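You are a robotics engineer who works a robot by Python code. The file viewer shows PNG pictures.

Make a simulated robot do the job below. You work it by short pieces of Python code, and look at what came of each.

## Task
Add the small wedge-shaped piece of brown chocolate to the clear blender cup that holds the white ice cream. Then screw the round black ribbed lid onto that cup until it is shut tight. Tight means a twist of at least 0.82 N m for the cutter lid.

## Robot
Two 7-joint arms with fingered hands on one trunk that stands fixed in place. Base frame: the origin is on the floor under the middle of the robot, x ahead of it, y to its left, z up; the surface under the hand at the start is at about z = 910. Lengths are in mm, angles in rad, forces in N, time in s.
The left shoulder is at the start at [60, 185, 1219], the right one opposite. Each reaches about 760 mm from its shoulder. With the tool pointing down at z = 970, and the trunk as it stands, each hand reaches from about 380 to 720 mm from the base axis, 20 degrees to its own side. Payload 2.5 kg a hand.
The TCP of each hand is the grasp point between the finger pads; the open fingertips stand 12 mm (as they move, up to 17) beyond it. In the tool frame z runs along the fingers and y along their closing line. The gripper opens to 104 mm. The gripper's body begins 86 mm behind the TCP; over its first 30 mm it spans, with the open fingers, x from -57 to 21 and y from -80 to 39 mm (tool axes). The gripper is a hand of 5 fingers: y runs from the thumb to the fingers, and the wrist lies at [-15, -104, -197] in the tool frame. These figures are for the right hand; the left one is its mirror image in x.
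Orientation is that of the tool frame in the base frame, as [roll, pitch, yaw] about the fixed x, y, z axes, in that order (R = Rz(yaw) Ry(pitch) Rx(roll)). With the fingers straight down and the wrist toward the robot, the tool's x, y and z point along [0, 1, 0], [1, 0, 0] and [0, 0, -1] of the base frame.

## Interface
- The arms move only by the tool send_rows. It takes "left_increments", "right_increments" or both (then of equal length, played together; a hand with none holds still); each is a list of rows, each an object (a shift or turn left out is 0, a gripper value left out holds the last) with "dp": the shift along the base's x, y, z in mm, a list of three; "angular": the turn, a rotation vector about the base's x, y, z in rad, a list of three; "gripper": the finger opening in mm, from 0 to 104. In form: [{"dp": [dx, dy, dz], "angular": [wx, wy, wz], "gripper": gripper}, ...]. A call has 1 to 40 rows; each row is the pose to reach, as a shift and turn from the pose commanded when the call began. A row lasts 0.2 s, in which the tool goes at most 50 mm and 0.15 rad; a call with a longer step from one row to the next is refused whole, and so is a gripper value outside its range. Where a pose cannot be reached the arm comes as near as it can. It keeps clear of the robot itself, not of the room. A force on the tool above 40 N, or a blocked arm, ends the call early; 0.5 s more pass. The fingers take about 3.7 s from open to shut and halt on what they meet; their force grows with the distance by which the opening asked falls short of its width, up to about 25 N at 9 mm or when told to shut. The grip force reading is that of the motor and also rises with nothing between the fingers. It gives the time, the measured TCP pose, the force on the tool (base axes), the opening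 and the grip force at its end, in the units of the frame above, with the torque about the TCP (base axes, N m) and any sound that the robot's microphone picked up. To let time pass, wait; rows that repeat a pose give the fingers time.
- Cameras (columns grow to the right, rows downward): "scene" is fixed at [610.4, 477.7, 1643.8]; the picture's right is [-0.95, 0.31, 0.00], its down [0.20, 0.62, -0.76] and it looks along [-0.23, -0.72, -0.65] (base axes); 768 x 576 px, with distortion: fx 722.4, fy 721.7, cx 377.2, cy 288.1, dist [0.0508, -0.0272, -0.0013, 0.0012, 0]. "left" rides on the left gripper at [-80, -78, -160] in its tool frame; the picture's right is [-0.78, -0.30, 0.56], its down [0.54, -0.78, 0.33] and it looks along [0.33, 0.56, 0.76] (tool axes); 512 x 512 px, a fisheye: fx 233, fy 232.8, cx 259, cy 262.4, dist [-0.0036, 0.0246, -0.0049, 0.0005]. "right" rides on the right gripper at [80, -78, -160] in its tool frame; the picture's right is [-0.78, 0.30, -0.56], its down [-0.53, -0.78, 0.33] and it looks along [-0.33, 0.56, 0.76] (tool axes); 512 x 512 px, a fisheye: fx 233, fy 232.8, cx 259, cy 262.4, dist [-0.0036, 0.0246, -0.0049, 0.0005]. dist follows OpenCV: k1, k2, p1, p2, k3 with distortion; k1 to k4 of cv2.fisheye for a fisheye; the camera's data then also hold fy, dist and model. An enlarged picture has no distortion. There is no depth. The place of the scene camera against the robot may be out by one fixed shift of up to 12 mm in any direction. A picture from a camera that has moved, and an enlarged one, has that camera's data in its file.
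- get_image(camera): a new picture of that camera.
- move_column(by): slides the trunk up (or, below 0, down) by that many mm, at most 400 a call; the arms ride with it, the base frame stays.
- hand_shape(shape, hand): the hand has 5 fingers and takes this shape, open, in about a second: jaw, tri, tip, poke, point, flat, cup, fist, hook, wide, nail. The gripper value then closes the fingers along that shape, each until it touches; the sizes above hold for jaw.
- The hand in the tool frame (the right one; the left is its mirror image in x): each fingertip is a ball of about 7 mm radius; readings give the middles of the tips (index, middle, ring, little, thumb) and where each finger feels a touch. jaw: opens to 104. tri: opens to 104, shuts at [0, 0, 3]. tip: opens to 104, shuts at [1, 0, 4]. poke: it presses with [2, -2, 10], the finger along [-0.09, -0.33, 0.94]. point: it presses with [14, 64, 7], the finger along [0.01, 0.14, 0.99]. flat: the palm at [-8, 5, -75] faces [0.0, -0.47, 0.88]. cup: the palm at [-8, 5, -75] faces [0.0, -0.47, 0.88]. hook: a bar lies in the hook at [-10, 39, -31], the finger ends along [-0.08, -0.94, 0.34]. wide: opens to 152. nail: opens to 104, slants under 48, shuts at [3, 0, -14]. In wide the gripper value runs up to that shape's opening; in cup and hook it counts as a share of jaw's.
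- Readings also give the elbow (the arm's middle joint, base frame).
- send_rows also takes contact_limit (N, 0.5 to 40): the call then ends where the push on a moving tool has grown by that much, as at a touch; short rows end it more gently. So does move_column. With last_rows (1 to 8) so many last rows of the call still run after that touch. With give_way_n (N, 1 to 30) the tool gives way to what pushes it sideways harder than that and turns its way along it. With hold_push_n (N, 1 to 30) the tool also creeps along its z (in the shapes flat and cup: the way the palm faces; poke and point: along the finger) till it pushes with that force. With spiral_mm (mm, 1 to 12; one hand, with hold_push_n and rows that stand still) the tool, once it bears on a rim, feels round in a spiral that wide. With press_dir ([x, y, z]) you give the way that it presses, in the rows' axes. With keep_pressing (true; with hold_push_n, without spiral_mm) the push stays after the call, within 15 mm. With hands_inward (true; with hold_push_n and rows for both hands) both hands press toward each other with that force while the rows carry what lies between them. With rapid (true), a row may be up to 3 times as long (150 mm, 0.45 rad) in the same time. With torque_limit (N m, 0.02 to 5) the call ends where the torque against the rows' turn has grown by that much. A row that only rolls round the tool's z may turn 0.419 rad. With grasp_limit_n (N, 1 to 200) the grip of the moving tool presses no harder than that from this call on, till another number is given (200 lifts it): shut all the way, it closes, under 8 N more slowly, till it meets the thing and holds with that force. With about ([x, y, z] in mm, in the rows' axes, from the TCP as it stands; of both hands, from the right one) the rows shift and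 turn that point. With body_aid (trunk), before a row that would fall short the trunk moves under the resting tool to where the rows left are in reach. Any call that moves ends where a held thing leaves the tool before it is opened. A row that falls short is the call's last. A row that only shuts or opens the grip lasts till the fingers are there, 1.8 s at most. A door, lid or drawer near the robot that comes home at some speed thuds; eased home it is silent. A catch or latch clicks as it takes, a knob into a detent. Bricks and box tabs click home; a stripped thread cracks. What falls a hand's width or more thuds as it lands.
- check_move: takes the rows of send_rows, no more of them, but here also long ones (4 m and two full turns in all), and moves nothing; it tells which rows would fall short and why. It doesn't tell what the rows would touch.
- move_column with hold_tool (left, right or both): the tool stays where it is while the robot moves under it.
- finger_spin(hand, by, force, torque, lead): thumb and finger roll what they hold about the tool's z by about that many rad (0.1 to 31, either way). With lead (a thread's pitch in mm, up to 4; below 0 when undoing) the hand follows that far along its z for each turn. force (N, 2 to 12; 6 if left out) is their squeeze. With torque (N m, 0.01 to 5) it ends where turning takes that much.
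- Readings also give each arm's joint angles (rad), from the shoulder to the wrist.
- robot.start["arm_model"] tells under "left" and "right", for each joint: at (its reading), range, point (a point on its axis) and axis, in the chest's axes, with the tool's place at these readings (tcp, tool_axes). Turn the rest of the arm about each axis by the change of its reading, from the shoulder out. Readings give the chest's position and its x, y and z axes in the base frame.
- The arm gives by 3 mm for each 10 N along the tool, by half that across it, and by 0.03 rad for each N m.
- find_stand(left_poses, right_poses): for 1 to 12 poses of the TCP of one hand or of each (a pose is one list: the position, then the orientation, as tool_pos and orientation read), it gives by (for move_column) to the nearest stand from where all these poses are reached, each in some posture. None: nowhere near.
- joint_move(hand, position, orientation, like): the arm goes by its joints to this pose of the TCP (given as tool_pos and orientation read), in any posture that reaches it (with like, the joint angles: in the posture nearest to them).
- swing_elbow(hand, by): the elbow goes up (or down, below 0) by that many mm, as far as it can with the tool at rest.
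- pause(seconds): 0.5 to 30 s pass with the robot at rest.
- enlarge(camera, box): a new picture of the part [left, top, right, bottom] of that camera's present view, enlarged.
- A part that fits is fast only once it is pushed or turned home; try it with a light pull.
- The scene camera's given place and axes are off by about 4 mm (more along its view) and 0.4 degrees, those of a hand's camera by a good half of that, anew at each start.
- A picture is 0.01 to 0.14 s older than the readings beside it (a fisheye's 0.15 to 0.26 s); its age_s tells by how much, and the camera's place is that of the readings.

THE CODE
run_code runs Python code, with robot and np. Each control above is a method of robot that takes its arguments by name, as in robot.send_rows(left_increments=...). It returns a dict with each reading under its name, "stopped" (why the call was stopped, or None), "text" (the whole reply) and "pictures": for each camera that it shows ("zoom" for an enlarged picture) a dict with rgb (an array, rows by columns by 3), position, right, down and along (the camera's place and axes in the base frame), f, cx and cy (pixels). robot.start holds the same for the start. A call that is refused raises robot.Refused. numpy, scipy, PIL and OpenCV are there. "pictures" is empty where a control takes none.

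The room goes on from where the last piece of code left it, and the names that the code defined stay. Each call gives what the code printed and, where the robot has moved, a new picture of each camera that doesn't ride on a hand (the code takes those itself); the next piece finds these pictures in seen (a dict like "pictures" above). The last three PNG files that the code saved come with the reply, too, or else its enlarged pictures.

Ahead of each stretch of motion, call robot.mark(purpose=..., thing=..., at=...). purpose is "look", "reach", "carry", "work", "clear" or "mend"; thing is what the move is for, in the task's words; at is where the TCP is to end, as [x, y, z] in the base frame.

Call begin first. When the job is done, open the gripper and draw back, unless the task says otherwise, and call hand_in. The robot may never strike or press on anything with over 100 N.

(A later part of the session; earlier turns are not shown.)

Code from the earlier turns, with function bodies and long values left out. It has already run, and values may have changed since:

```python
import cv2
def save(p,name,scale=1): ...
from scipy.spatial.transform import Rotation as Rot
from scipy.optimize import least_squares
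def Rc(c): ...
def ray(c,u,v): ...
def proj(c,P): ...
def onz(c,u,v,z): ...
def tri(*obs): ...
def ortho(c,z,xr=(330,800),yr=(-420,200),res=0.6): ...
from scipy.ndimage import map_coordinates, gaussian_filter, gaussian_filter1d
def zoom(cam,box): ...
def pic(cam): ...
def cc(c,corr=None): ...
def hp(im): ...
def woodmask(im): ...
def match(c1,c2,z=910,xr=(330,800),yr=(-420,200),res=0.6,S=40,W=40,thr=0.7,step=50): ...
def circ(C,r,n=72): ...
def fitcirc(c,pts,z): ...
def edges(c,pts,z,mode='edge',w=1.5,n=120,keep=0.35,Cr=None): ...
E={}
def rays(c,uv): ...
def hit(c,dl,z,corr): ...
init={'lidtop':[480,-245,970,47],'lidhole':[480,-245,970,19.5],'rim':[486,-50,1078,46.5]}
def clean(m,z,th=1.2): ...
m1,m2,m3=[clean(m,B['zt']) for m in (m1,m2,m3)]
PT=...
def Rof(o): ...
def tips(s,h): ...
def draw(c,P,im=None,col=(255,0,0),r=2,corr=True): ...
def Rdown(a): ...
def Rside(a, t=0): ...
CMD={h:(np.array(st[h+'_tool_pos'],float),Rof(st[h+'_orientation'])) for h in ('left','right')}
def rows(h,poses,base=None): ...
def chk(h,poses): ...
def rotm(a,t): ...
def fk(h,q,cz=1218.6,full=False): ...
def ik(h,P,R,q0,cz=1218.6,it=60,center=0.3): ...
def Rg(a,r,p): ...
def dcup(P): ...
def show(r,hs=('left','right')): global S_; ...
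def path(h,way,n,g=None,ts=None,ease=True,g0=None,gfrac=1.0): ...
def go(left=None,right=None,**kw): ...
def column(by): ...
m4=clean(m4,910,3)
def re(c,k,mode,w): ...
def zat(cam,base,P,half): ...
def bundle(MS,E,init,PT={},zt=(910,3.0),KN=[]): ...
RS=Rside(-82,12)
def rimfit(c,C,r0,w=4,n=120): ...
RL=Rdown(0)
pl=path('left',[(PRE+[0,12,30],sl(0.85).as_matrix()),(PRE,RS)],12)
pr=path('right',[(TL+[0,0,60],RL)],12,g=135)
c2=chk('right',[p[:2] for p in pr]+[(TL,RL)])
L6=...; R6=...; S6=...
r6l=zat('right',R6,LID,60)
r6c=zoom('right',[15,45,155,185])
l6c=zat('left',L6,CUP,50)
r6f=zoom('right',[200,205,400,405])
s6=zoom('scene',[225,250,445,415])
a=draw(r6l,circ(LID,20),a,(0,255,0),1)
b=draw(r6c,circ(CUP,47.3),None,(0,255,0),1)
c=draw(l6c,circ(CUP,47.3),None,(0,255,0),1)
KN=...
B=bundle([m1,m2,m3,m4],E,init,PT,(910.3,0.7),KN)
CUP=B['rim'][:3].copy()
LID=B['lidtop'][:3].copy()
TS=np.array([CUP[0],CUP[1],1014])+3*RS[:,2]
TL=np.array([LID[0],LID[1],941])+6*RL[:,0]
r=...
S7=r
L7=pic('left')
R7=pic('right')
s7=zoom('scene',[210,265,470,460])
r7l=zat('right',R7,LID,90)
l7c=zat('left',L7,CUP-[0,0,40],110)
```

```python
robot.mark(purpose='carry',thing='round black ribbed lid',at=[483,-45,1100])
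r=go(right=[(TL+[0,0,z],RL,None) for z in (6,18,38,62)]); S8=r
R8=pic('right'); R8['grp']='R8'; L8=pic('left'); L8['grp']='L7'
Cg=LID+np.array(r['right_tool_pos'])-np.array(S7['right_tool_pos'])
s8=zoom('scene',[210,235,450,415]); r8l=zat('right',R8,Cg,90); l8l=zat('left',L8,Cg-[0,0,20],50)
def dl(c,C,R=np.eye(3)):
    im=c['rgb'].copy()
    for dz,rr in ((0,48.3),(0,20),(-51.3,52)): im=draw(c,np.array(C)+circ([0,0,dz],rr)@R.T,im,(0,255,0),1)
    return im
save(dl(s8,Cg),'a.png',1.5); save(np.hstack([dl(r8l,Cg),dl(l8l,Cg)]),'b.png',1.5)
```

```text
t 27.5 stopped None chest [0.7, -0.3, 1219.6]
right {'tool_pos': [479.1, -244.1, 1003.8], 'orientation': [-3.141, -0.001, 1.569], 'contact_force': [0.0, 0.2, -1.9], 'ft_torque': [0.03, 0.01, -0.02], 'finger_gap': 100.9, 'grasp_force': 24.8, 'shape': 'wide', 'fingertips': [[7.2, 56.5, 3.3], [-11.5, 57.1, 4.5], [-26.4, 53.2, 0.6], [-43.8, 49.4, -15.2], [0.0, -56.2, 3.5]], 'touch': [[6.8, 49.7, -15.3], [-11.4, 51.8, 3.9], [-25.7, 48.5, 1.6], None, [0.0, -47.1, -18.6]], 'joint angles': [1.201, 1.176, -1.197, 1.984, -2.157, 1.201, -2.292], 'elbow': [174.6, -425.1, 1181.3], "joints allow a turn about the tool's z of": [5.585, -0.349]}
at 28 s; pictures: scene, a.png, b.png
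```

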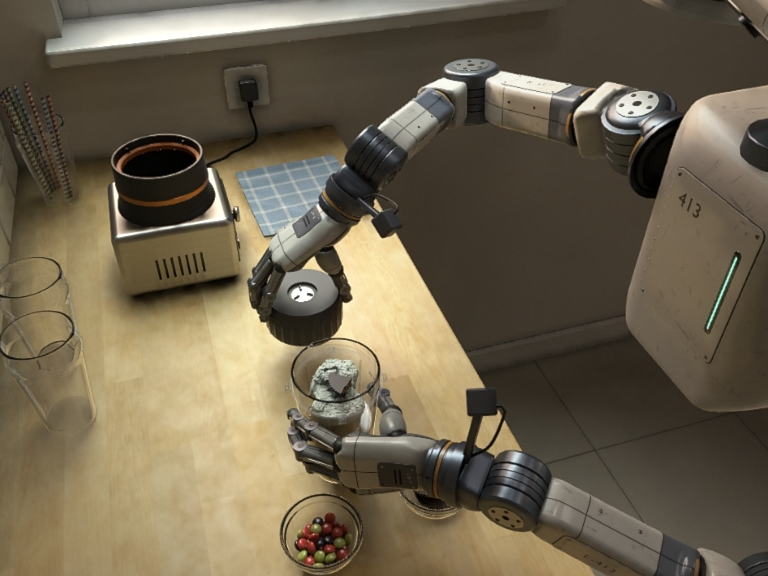

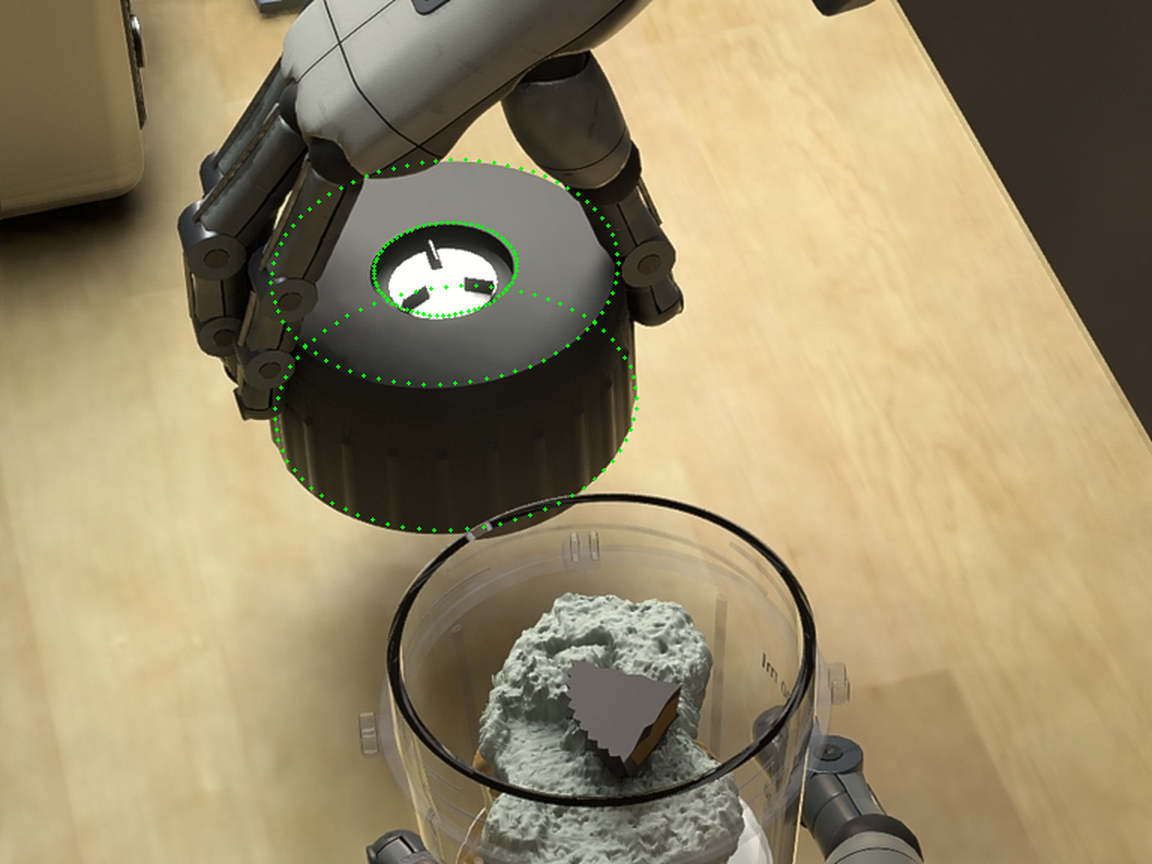

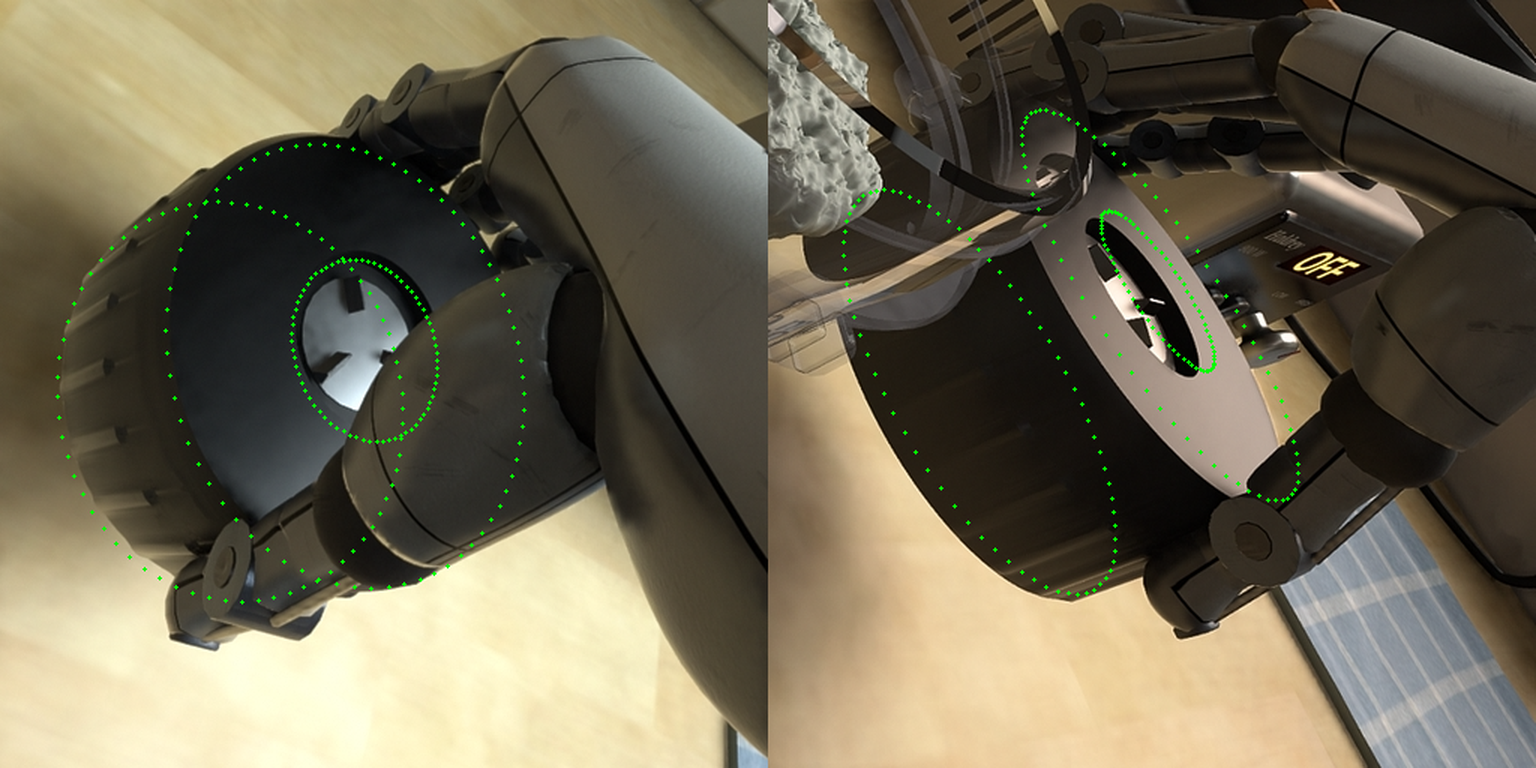

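```python
def Rt(t): return Rot.from_rotvec([t[0],t[1],0]).as_matrix()
def local(c,uv,x,dz):
    k=cc(c); d=rays(c,uv)@Rc(k).T; R=Rt(x[3:5]); o=(np.array(k['position'])-x[:3])@R; d=d@R
    return o+d*((dz-o[2])/d[:,2])[:,None]
def ed3(c,x,dz,r,a0,a1,sign=0,wpx=10,n=60,minc=0.02):
    k=cc(c); g=np.log(c['rgb'].astype(float).mean(2)+10); R=Rt(x[3:5]); out=[]; s=np.linspace(-wpx,wpx,int(8*wpx)+1)
    for t in np.radians(np.linspace(a0,a1,n)):
        P=lambda t,rr: x[:3]+R@[rr*np.cos(t),rr*np.sin(t),dz]
        q=proj(k,[P(t,r),P(t+.01,r),P(t,r+1)]); tg=q[1]-q[0]; nn=np.array([tg[1],-tg[0]]); nn/=np.linalg.norm(nn)
        if nn@(q[2]-q[0])<0: nn=-nn
        uv=q[0]+s[:,None]*nn
        if uv.min()<3 or uv[:,0].max()>g.shape[1]-4 or uv[:,1].max()>g.shape[0]-4: continue
        tg/=np.linalg.norm(tg); p=np.mean([map_coordinates(g,[uv[:,1]+j*tg[1],uv[:,0]+j*tg[0]],order=1) for j in (-2,-1,0,1,2)],0)
        d=gaussian_filter1d(p,3,order=1)*4; d=np.abs(d) if sign==0 else sign*d; i=d.argmax()
        if 2<i<len(s)-3 and d[i]>minc: out.append(uv[i])
    return (c,np.array(out),dz,r)
def res3(o,x):
    c,uv,dz,r=o; k=cc(c); q=proj(k,x[:3]+circ([0,0,dz],r,360)@Rt(x[3:5]).T)
    i=((uv[:,None]-q[None])**2).sum(2).argmin(1); tg=q[(i+1)%360]-q[i-1]; nn=np.c_[tg[:,1],-tg[:,0]]; nn/=np.linalg.norm(nn,axis=1)[:,None]
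    return ((uv-q[i])*nn).sum(1)
def fit3(obs,x0,free={}):
    nm=list(free)
    def f(y):
        r=[res3(o,y[:5]+(np.r_[y[5+3*nm.index(o[0]['name']):][:3],0,0] if o[0]['name'] in nm else 0)) for o in obs if len(o[1])]
        for i,n in enumerate(nm): r.append(y[5+3*i:8+3*i]/free[n])
        return np.concatenate(r)
    s=least_squares(f,np.r_[x0,np.zeros(3*len(nm))],loss='soft_l1',f_scale=0.5,x_scale=[1,1,1,.01,.01]+[1]*3*len(nm))
    s=least_squares(f,s.x,loss='cauchy',f_scale=0.7,x_scale=[1,1,1,.01,.01]+[1]*3*len(nm))
    print('C',s.x[:3],'tilt',np.degrees(s.x[3:5]),'off',s.x[5:],'med',np.median(np.abs(s.fun)).round(2),'in',(np.abs(s.fun)<1).mean().round(2),len(s.fun)); return s.x[:5]
def showobs(obs,c):
    im=c['rgb'].copy()
    for o in obs:
        if o[0] is c:
            for u,v in o[1]: cv2.circle(im,(int(round(u)),int(round(v))),1,(0,255,0),-1)
    return im
a=rimfit(s6,CUP,47.2); b=rimfit(s8,CUP,47.2)
xa=fit3([(a[0],a[1],0,47.2)],np.r_[CUP,0,0]); xb=fit3([(b[0],b[1],0,47.2)],np.r_[CUP,0,0])
CUP2=fitcirc(cc(s8),b[1],CUP[2])[0]
x=np.r_[Cg+[0.5,0,-1],0,0]
os_=[ed3(s8,x,0,48.3,40,150,-1,6),ed3(s8,x,0,48.3,225,265,0,6,20),ed3(s8,x,0,20.04,150,380,1,5),ed3(s8,x,-51.3,52,25,140,1,6)]
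xl=np.r_[Cg+[1,0,-4],0,0]
ol=[ed3(l8l,xl,0,48.3,60,190,-1,10),ed3(l8l,xl,0,20.04,215,380,1,6),ed3(l8l,xl,-51.3,52,75,180,1,10)]
xr=np.r_[Cg+[1.5,-1,-1],0,0]
or_=[ed3(r8l,xr,0,48.3,10,165,0,8),ed3(r8l,xr,0,20.04,-60,150,0,4),ed3(r8l,xr,-51.3,52,80,165,1,8)]
for o in (os_,ol,or_): fit3(o,x)
X8=fit3(os_+ol+or_,x,{'left':2,'right':1})
print((X8[:3]-S8['right_tool_pos'])@Rof(S8['right_orientation']))
save(showobs(os_,s8),'a.png'); save(np.hstack([showobs(or_,r8l),showobs(ol,l8l)]),'b.png',1.5)
```

```text
rim scene 78 (array([ 485.02,  -49.36, 1075.16]), np.float64(47.22107312447028))
rim scene 90 (array([ 486.18,  -49.43, 1075.16]), np.float64(47.2336175853386))
C [ 484.78  -50.11 1074.31] tilt [-0.2  -0.08] off [] med 0.14 in 1.0 78
C [ 486.18  -49.53 1075.05] tilt [-0.05  0.13] off [] med 0.22 in 1.0 90
C [ 480.44 -248.66 1022.6 ] tilt [-0.28  0.11] off [] med 0.17 in 0.88 198
C [ 478.88 -247.23 1018.88] tilt [-0.23  0.18] off [] med 0.16 in 0.86 173
C [ 481.06 -249.46 1023.37] tilt [-0.85  0.29] off [] med 0.58 in 0.64 159
C [ 480.43 -248.69 1022.58] tilt [-0.3   0.12] off [-1.51  1.33 -3.73  0.77 -0.8   0.47] med 0.24 in 0.8 536
[ -4.57   1.33 -18.79]
at 28 s; pictures: a.png, b.png
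```

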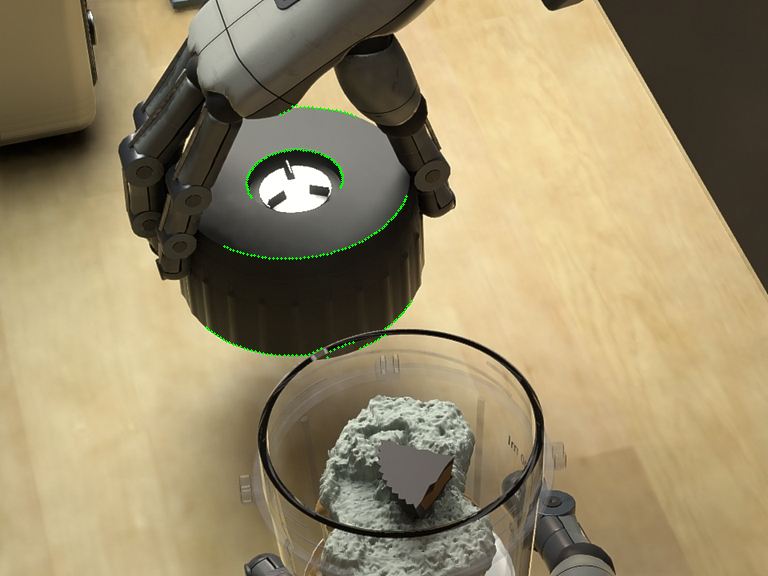

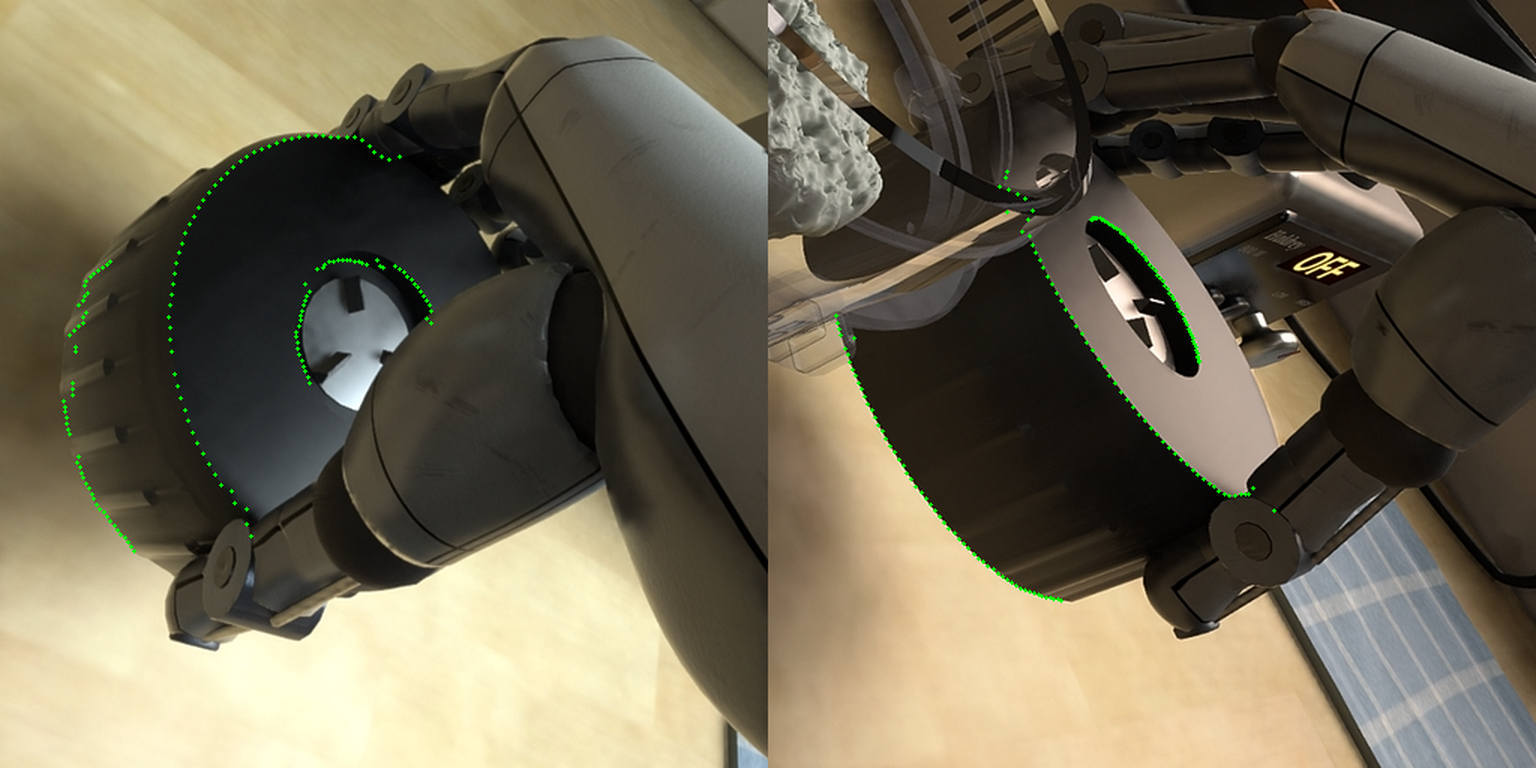

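```python
OFF=np.array([-5.0,1.5,0]); AXIS=np.array([486.2,-49.4,0])
def lidpose(a,z,off=None,ax=None):
    R=Rdown(a); return ((AXIS if ax is None else ax)+[0,0,z]-R@(OFF if off is None else off),R)
A0=35
way=[([480,-228,1095],Rdown(4)),([482,-150,1142],Rdown(20)),lidpose(A0,1132),lidpose(A0,1120)]
p=path('right',way,13)
c=chk('right',p+[lidpose(a,1097) for a in range(A0,-100,-10)])
if 'every row is in reach' in c['text']:
    r=go(right=p); S9=r; print(way[-1][0])
    R9=pic('right'); L9=pic('left')
    Cg=np.array(r['right_tool_pos'])+Rof(r['right_orientation'])@[-5,1.5,-18.8]
    s9=zoom('scene',[230,280,440,438]); l9=zat('left',L9,Cg-[0,0,45],85); r9=zat('right',R9,Cg-[0,0,30],90)
    def dl2(c): return draw(c,circ(CUP2,47.2),dl(c,Cg),(255,0,0),1)
    save(dl2(s9),'a.png',1.5); save(np.hstack([dl2(r9),dl2(l9)]),'b.png',1.5)
```

```text
every row is in reach
right fingertips at the last pose, as now bent (base frame): [[492.0, -107.0, 1094.0], [474.0, -105.0, 1093.0], [459.0, -100.0, 1096.0], [443.0, -95.0, 1112.0], [495.0, 6.0, 1094.0]]
t 28.7 stopped stopped in row 5 (right hand): the held thing left the tool; the commanded pose is now the measured one chest [0.6, -0.2, 1219.6]
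right {'tool_pos': [478.3, -229.2, 1090.5], 'orientation': [-3.14, -0.001, 1.642], 'contact_force': [-0.1, 0.0, 0.2], 'ft_torque': [-0.04, 0.0, 0.01], 'finger_gap': 90.0, 'grasp_force': 0.0, 'shape': 'wide', 'fingertips': [[4.4, 51.2, 3.9], [-11.1, 51.6, 3.6], [-27.6, 52.2, -0.1], [-42.3, 51.4, -15.9], [-0.2, -51.5, 3.1]], 'joint angles': [1.391, 1.115, -1.089, 1.953, -1.955, 1.41, -2.424], 'elbow': [194.6, -417.6, 1201.6], "joints allow a turn about the tool's z of": [2.618, -0.349]}
{'stopped in row 5 (right hand)': 'the held thing left the tool; the commanded pose is now the measured one'}
[ 482.1   -46.16 1120.  ]
at 29 s; pictures: scene, a.png, b.png
```

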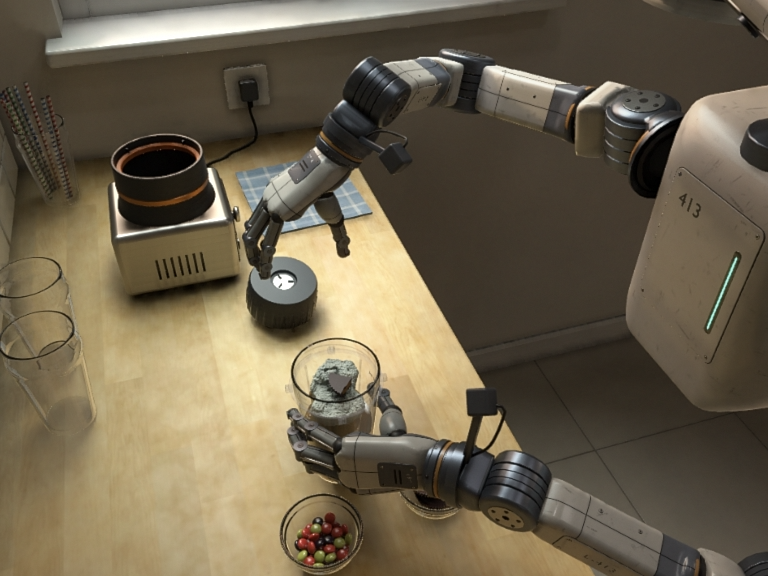

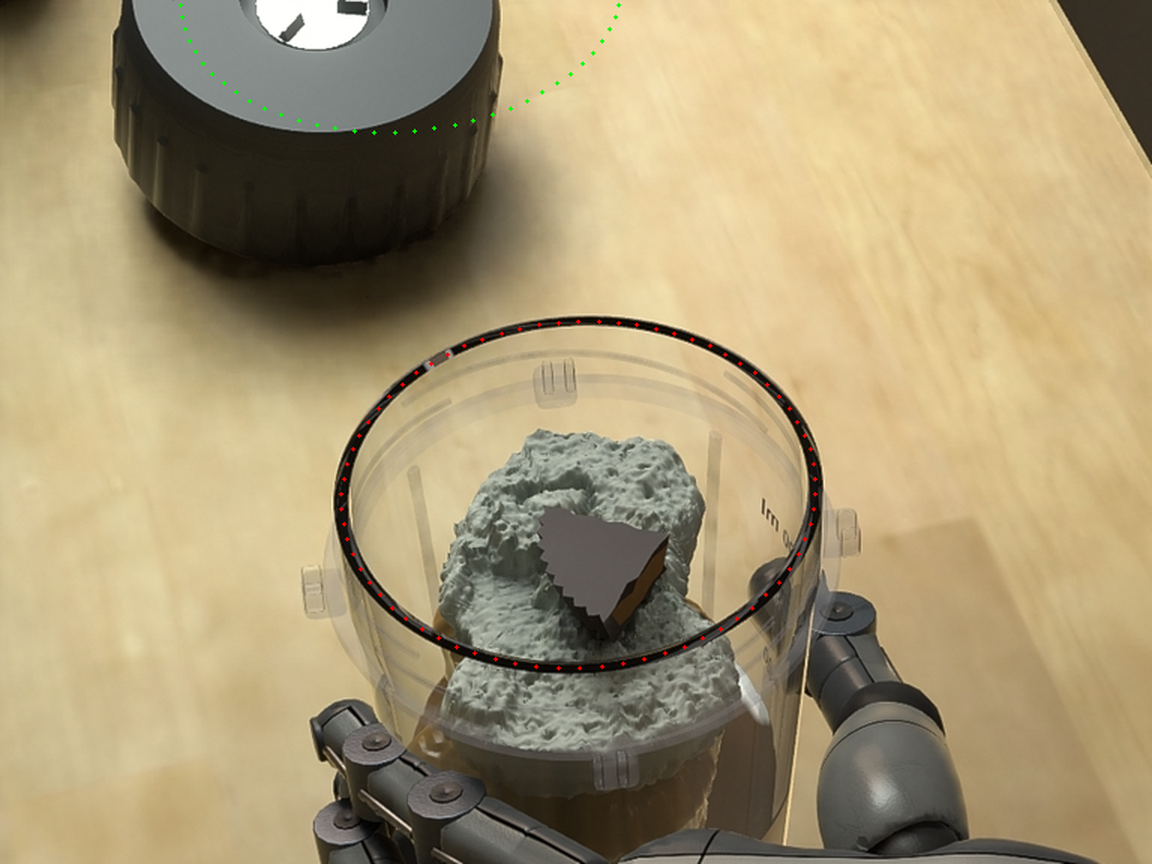

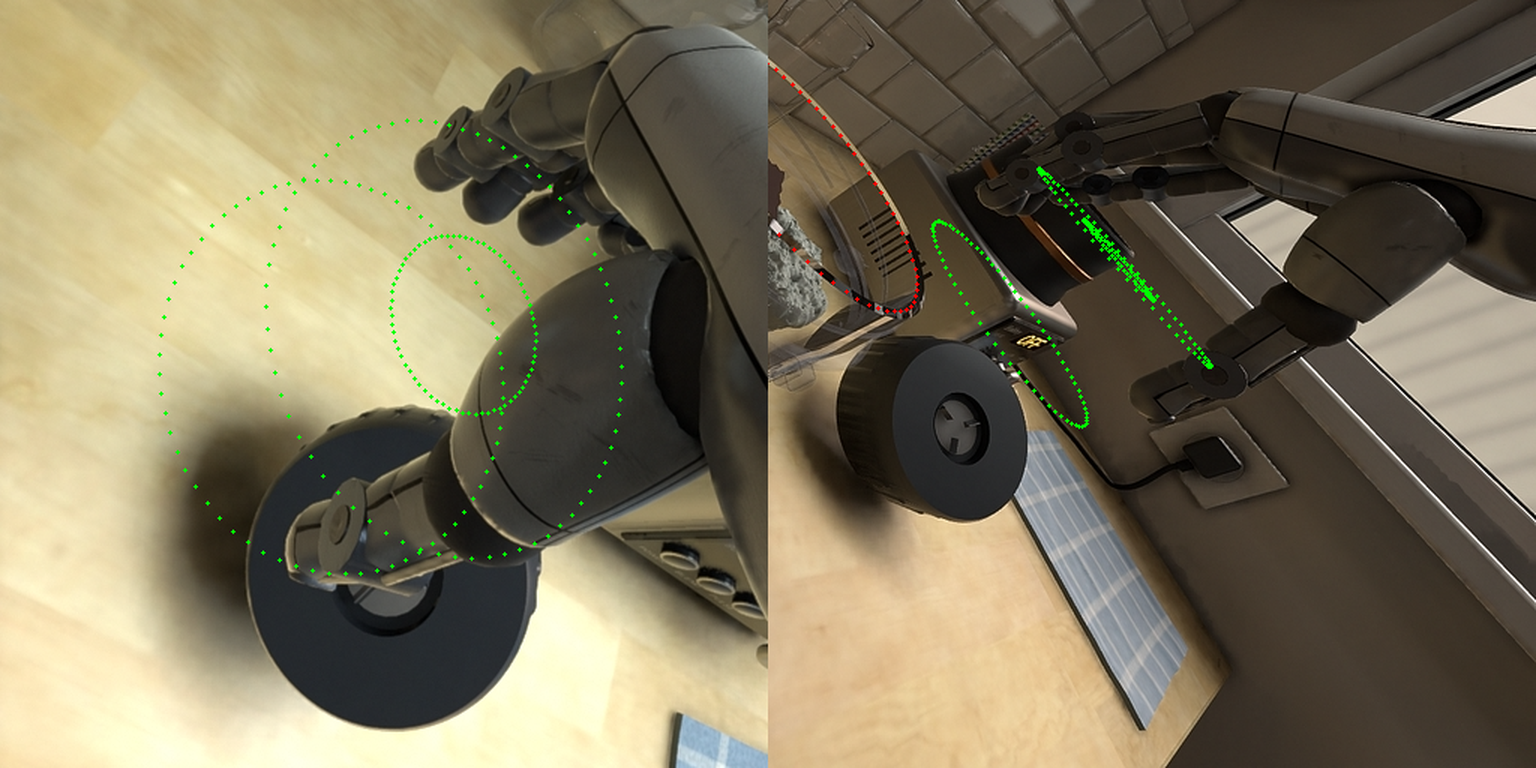

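```python
print(S9['text'])
sA=pic('scene'); RA=pic('right'); RA['grp']='RA'; LA=pic('left')
sAz=zoom('scene',[170,200,410,380])
save(sA,'a.png',1.5); save(RA,'b.png',2); save(sAz,'c.png',1.5)
```

```text
clock: 28.7
left_tool_pos: [485.1, -53.4, 1015.1]
left_orientation: [-3.117, 1.365, 1.732]
left_contact_force: [-1.4, -0.3, 0.7]
left_ft_torque: [0.01, -0.01, -0.03]
left_finger_gap: 87.3
left_grasp_force: 24.7
left_shape: jaw
left_fingertips: [[-5.2, 51.8, 3.7], [11.4, 49.8, 3.8], [27.9, 50.1, 0.7], [43.5, 48.7, -14.8], [0.3, -47.3, 4.5]]
left_touch: [[-6.5, 43.8, -19.7], [10.7, 45.1, 4.4], [27.4, 44.6, 0.9], -, [-1.1, -42.1, -0.6]]
left_joint angles: [0.321, 0.421, -0.623, 1.857, 0.702, -0.449, 1.297]
left_elbow: [152.7, 285.2, 989.3]
right_tool_pos: [478.3, -229.2, 1090.5]
right_orientation: [-3.14, -0.001, 1.642]
right_contact_force: [-0.1, 0.0, 0.2]
right_ft_torque: [-0.04, 0.0, 0.01]
right_finger_gap: 90.0
right_grasp_force: 0.0
right_shape: wide
right_fingertips: [[4.4, 51.2, 3.9], [-11.1, 51.6, 3.6], [-27.6, 52.2, -0.1], [-42.3, 51.4, -15.9], [-0.2, -51.5, 3.1]]
right_joint angles: [1.391, 1.115, -1.089, 1.953, -1.955, 1.41, -2.424]
right_elbow: [194.6, -417.6, 1201.6]
right joints allow a turn about the tool's z of: [2.618, -0.349]
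trunk travel left (down, up): [-614.0, 326.0]
chest position: [0.6, -0.2, 1219.6]
chest axes: [[1.0, 0.0, 0.0], [0.0, 1.0, 0.0], [0.0, 0.0, 1.0]]
stopped in row 5 (right hand): the held thing left the tool; the commanded pose is now the measured one
at 29 s; pictures: a.png, b.png, c.png
```

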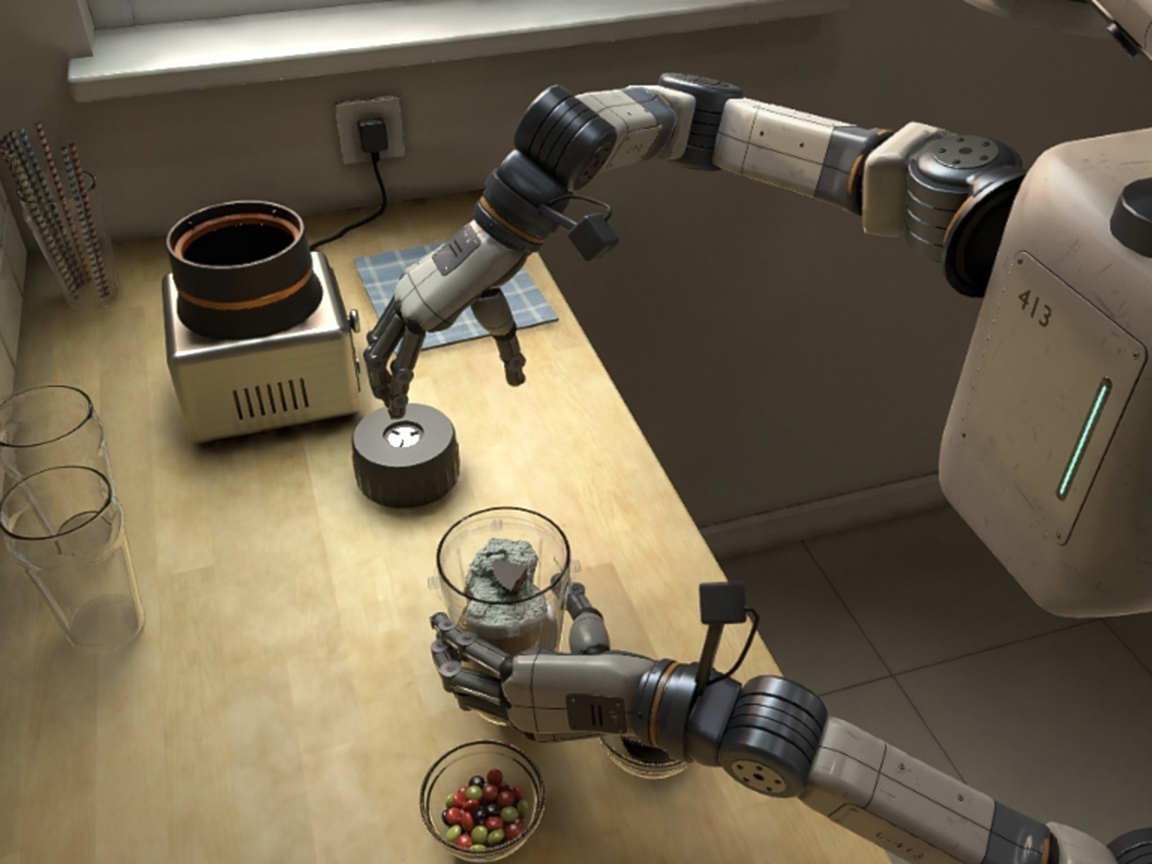

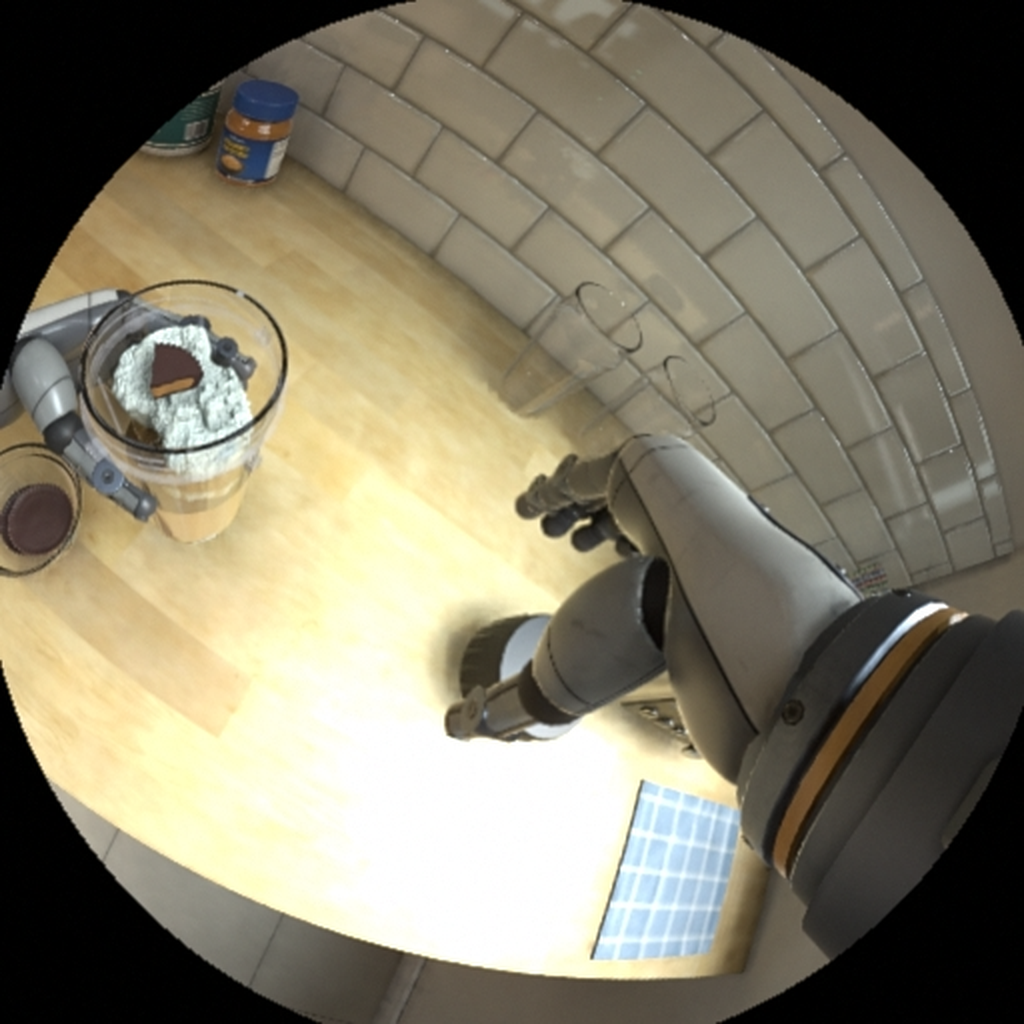

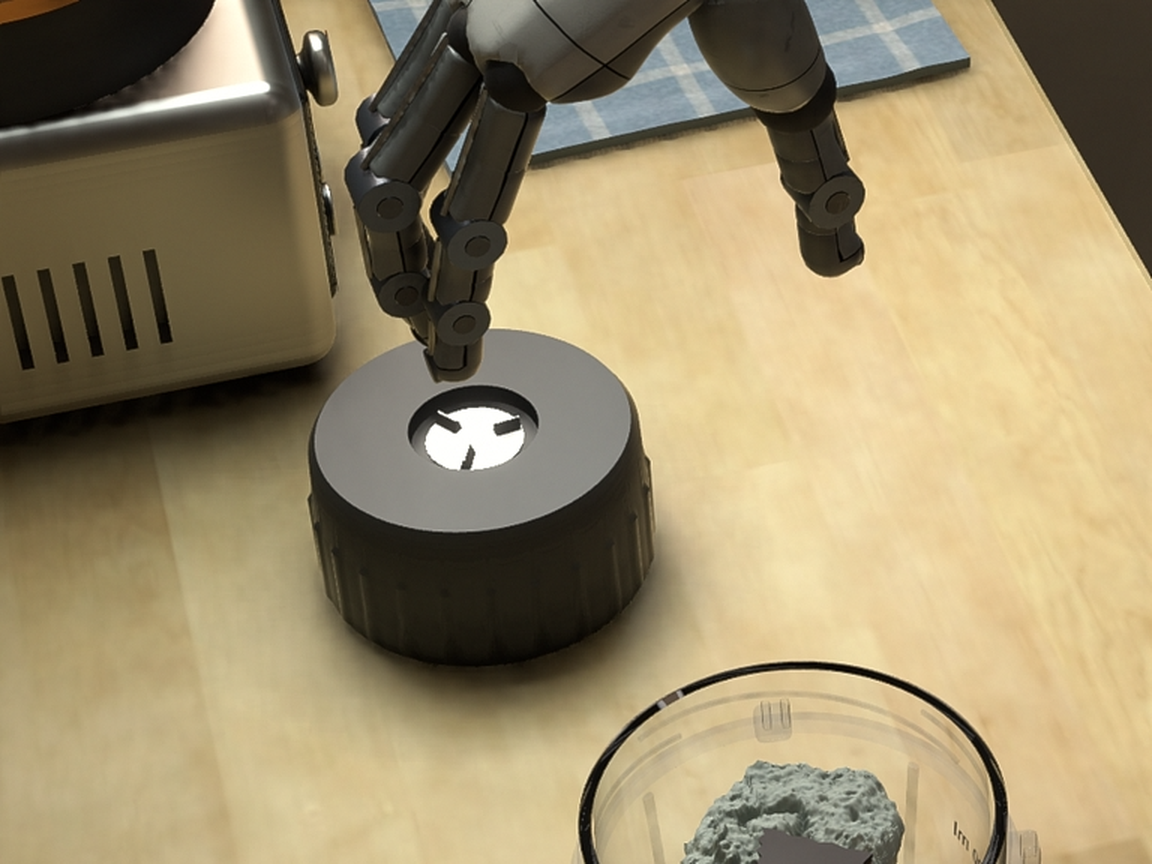

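```python
p0=fitcirc(cc(sAz),np.array([(316,440),(470,531),(631,425),(500,329)])/1.5,961.7); print(p0)
x=np.r_[p0[0],0,0]
o=[ed3(sAz,x,0,48.3,0,360,0,4,120),ed3(sAz,x,0,20.04,150,380,1,4)]
XA=fit3(o,x); LID2=fitcirc(cc(sAz),o[1][1],961.7)[0]; print(LID2)
print('blender corner',onz(cc(sAz),325/1.5,360/1.5,915),onz(cc(sAz),0,420/1.5,915))
for z in (1010,1030,1050): print(z,onz(cc(sAz),285/1.5,90/1.5,z),onz(cc(sAz),330/1.5,65/1.5,z-30))
def side(c,S,xp,sh=(0,0,0),res=0.2):
    ys=np.arange(85,-85,-res); zs_=np.arange(-80,40,res); Z,Y=np.meshgrid(zs_,ys,indexing='ij')
    P=np.c_[np.full(Z.size,xp),Y.ravel(),Z.ravel()]@Rof(S['right_orientation']).T+S['right_tool_pos']+np.array(sh)
    uv=proj(cc(c),P).astype(np.float32).reshape(*Z.shape,2); im=cv2.remap(c['rgb'],uv[...,0],uv[...,1],cv2.INTER_CUBIC)
    im=(255*(im/255.)**0.55).astype(np.uint8)
    for y in range(-80,81,10):
        for z in range(-70,40,10): cv2.circle(im,(int((85-y)/res),int((z+80)/res)),2 if (y%50==0 or z==0) else 1,(255,0,0) if (y%50==0 or z==0) else (0,255,0),-1)
    return im
save(np.hstack([side(l8l,S8,0,(-1.5,1.3,-3.7)),side(s8,S8,0)]),'a.png')
lAz=zat('left',LA,S9['right_tool_pos'],55)
save(np.hstack([side(lAz,S9,0,(-1.5,1.3,-3.7)),side(lAz,S9,7,(-1.5,1.3,-3.7))]),'b.png')
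save(np.hstack([side(sAz,S9,7),side(sAz,S9,-8)]),'c.png')
```

```text
(array([ 513.09, -339.23,  961.7 ]), np.float64(48.05405362599231), array([ 0.03, -0.03,  0.03, -0.03]))
C [ 513.59 -339.33  961.82] tilt [0.02 0.12] off [] med 0.11 in 0.93 178
[ 513.55 -339.51  961.7 ]
blender corner [ 547.57 -443.92  915.  ] [ 654.44 -444.84  915.  ]
1010 [ 545.4  -465.62 1010.  ] [ 525.46 -520.19  980.  ]
1030 [ 547.41 -436.08 1030.  ] [ 527.97 -490.35 1000.  ]
1050 [ 549.42 -406.55 1050.  ] [ 530.48 -460.51 1020.  ]
at 29 s; pictures: a.png, b.png, c.png
```

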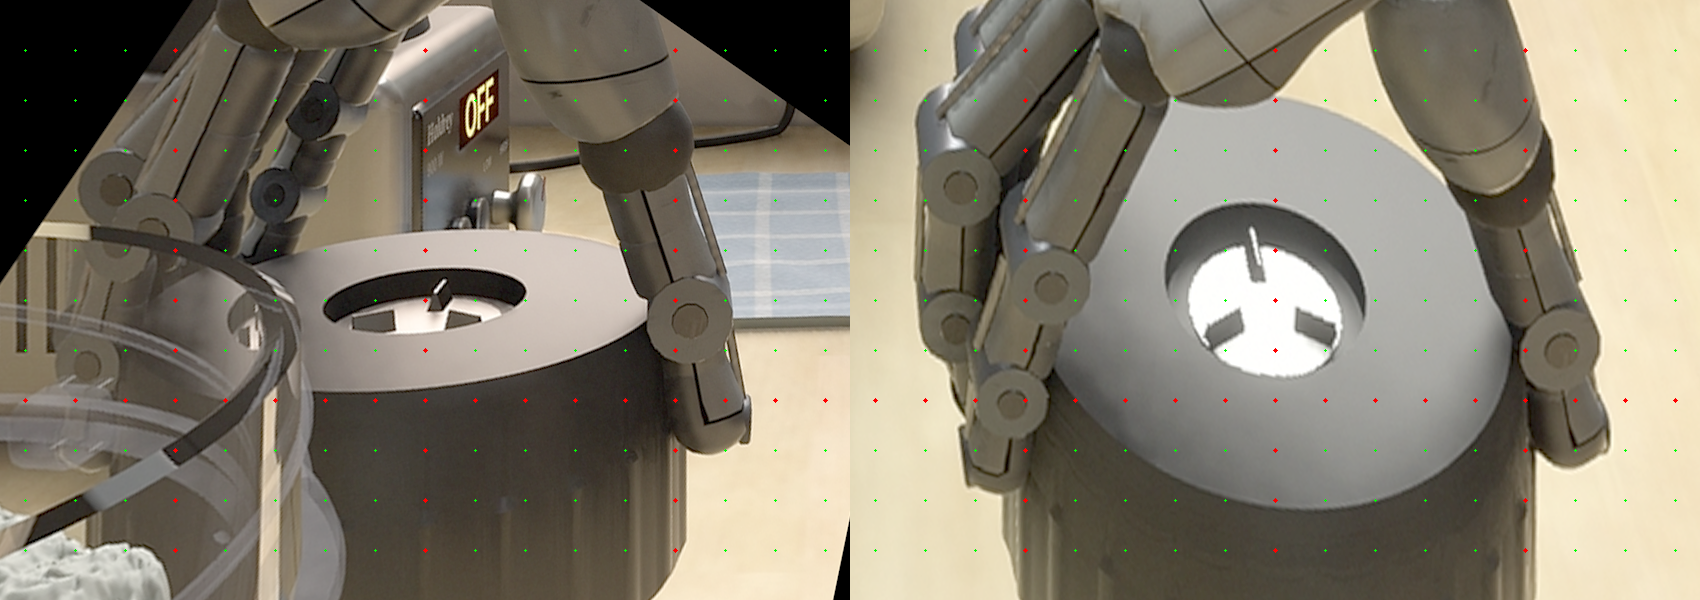

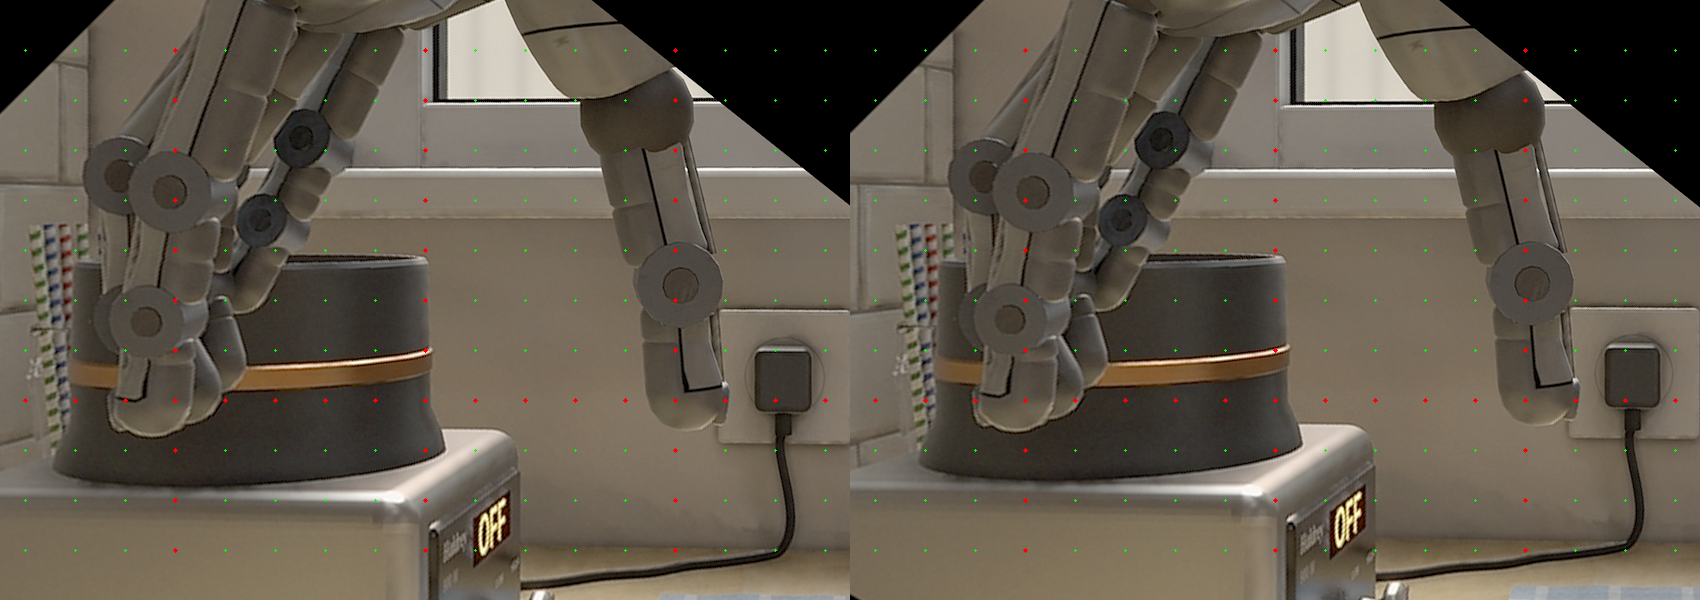

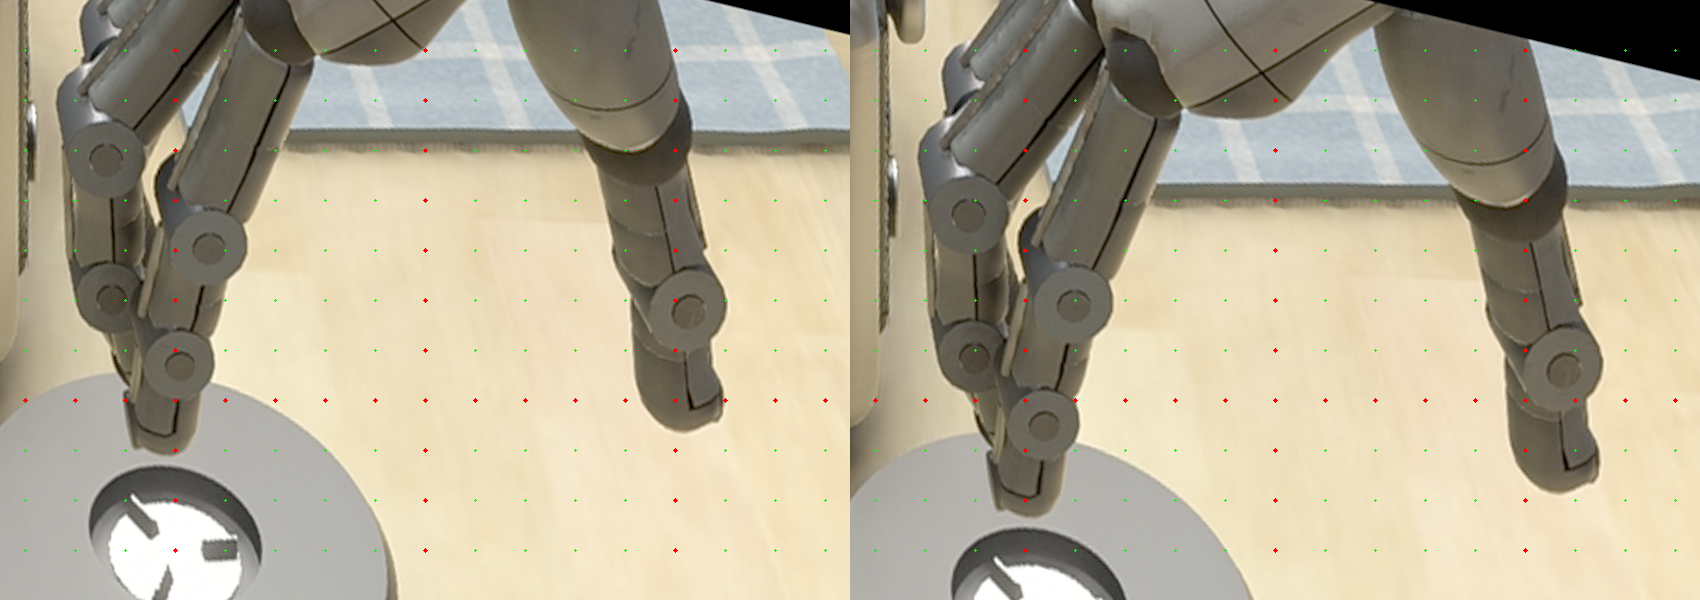

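```python
TH=8
def Rp(a): return Rg(a,0,TH)
GP=np.array([-9,0.3,3.5])
RL=Rp(-5); TL=np.array([513.6,-339.4,935.0])-RL@GP
p=path('right',[(TL+[-2,6,72],RL),(TL,RL)],13,g=130)
c=chk('right',p)
if 'every row is in reach' in c['text']:
    robot.mark(purpose='mend',thing='round black ribbed lid',at=[float(v) for v in TL.round()])
    r=go(right=p); print(TL)
    if not r['stopped'] and np.linalg.norm(np.array(r['right_tool_pos'])-TL)<3:
        r=go(right=[(TL,RL,g) for g in (110,102,86,86)],grasp_limit_n=20)
    SB=r; RB=pic('right'); LB=pic('left')
    sB=zoom('scene',[190,215,370,350]); lB=zat('left',LB,TL,40); rB=zat('right',RB,TL,90)
    save(dl(sB,LID2),'a.png',1.5); save(np.hstack([dl(rB,LID2),lB['rgb']]),'b.png',1.5)
```

```text
every row is in reach
right fingertips at the last pose, as now bent (base frame): [[566.0, -330.0, 942.0], [565.0, -346.0, 942.0], [563.0, -363.0, 946.0], [558.0, -377.0, 962.0], [463.0, -327.0, 929.0]]
t 32.0 stopped None chest [0.6, -0.2, 1219.6]
right {'tool_pos': [514.2, -331.1, 939.4], 'orientation': [2.998, 0.002, 1.488], 'contact_force': [-0.3, 0.3, 0.5], 'ft_torque': [0.01, 0.0, -0.02], 'finger_gap': 130.4, 'grasp_force': 0.1, 'shape': 'wide', 'fingertips': [[5.9, 71.1, -5.1], [-11.2, 71.9, -4.7], [-28.5, 73.3, -8.0], [-42.7, 68.5, -27.8], [-0.4, -71.7, -6.0]], 'joint angles': [0.977, 1.258, -1.213, 1.759, -2.36, 0.784, -2.286], 'elbow': [148.3, -435.2, 1170.5], "joints allow a turn about the tool's z of": [2.618, -0.349]}
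[ 513.6  -330.37  938.42]
t 34.2 stopped None chest [0.4, -0.1, 1219.6]
right {'tool_pos': [514.2, -330.7, 941.9], 'orientation': [2.998, 0.002, 1.488], 'contact_force': [-1.3, -0.7, 2.8], 'mean force': [-0.29, 0.3, 0.89], 'ft_torque': [0.04, 0.04, 0.02], 'finger_gap': 98.7, 'grasp_force': 20.0, 'shape': 'wide', 'fingertips': [[7.4, 57.5, 2.6], [-11.7, 55.9, 5.3], [-28.2, 53.7, -0.3], [-42.6, 48.8, -14.9], [0.8, -57.1, 1.8]], 'touch': [[6.1, 50.1, -13.9], [-11.2, 51.5, 3.7], [-27.4, 49.7, -3.0], None, [1.2, -45.0, -25.1]], 'joint angles': [0.981, 1.26, -1.211, 1.759, -2.353, 0.785, -2.292], 'elbow': [148.3, -435.2, 1170.5], "joints allow a turn about the tool's z of": [2.618, -0.349]}
at 34 s; pictures: scene, a.png, b.png
```

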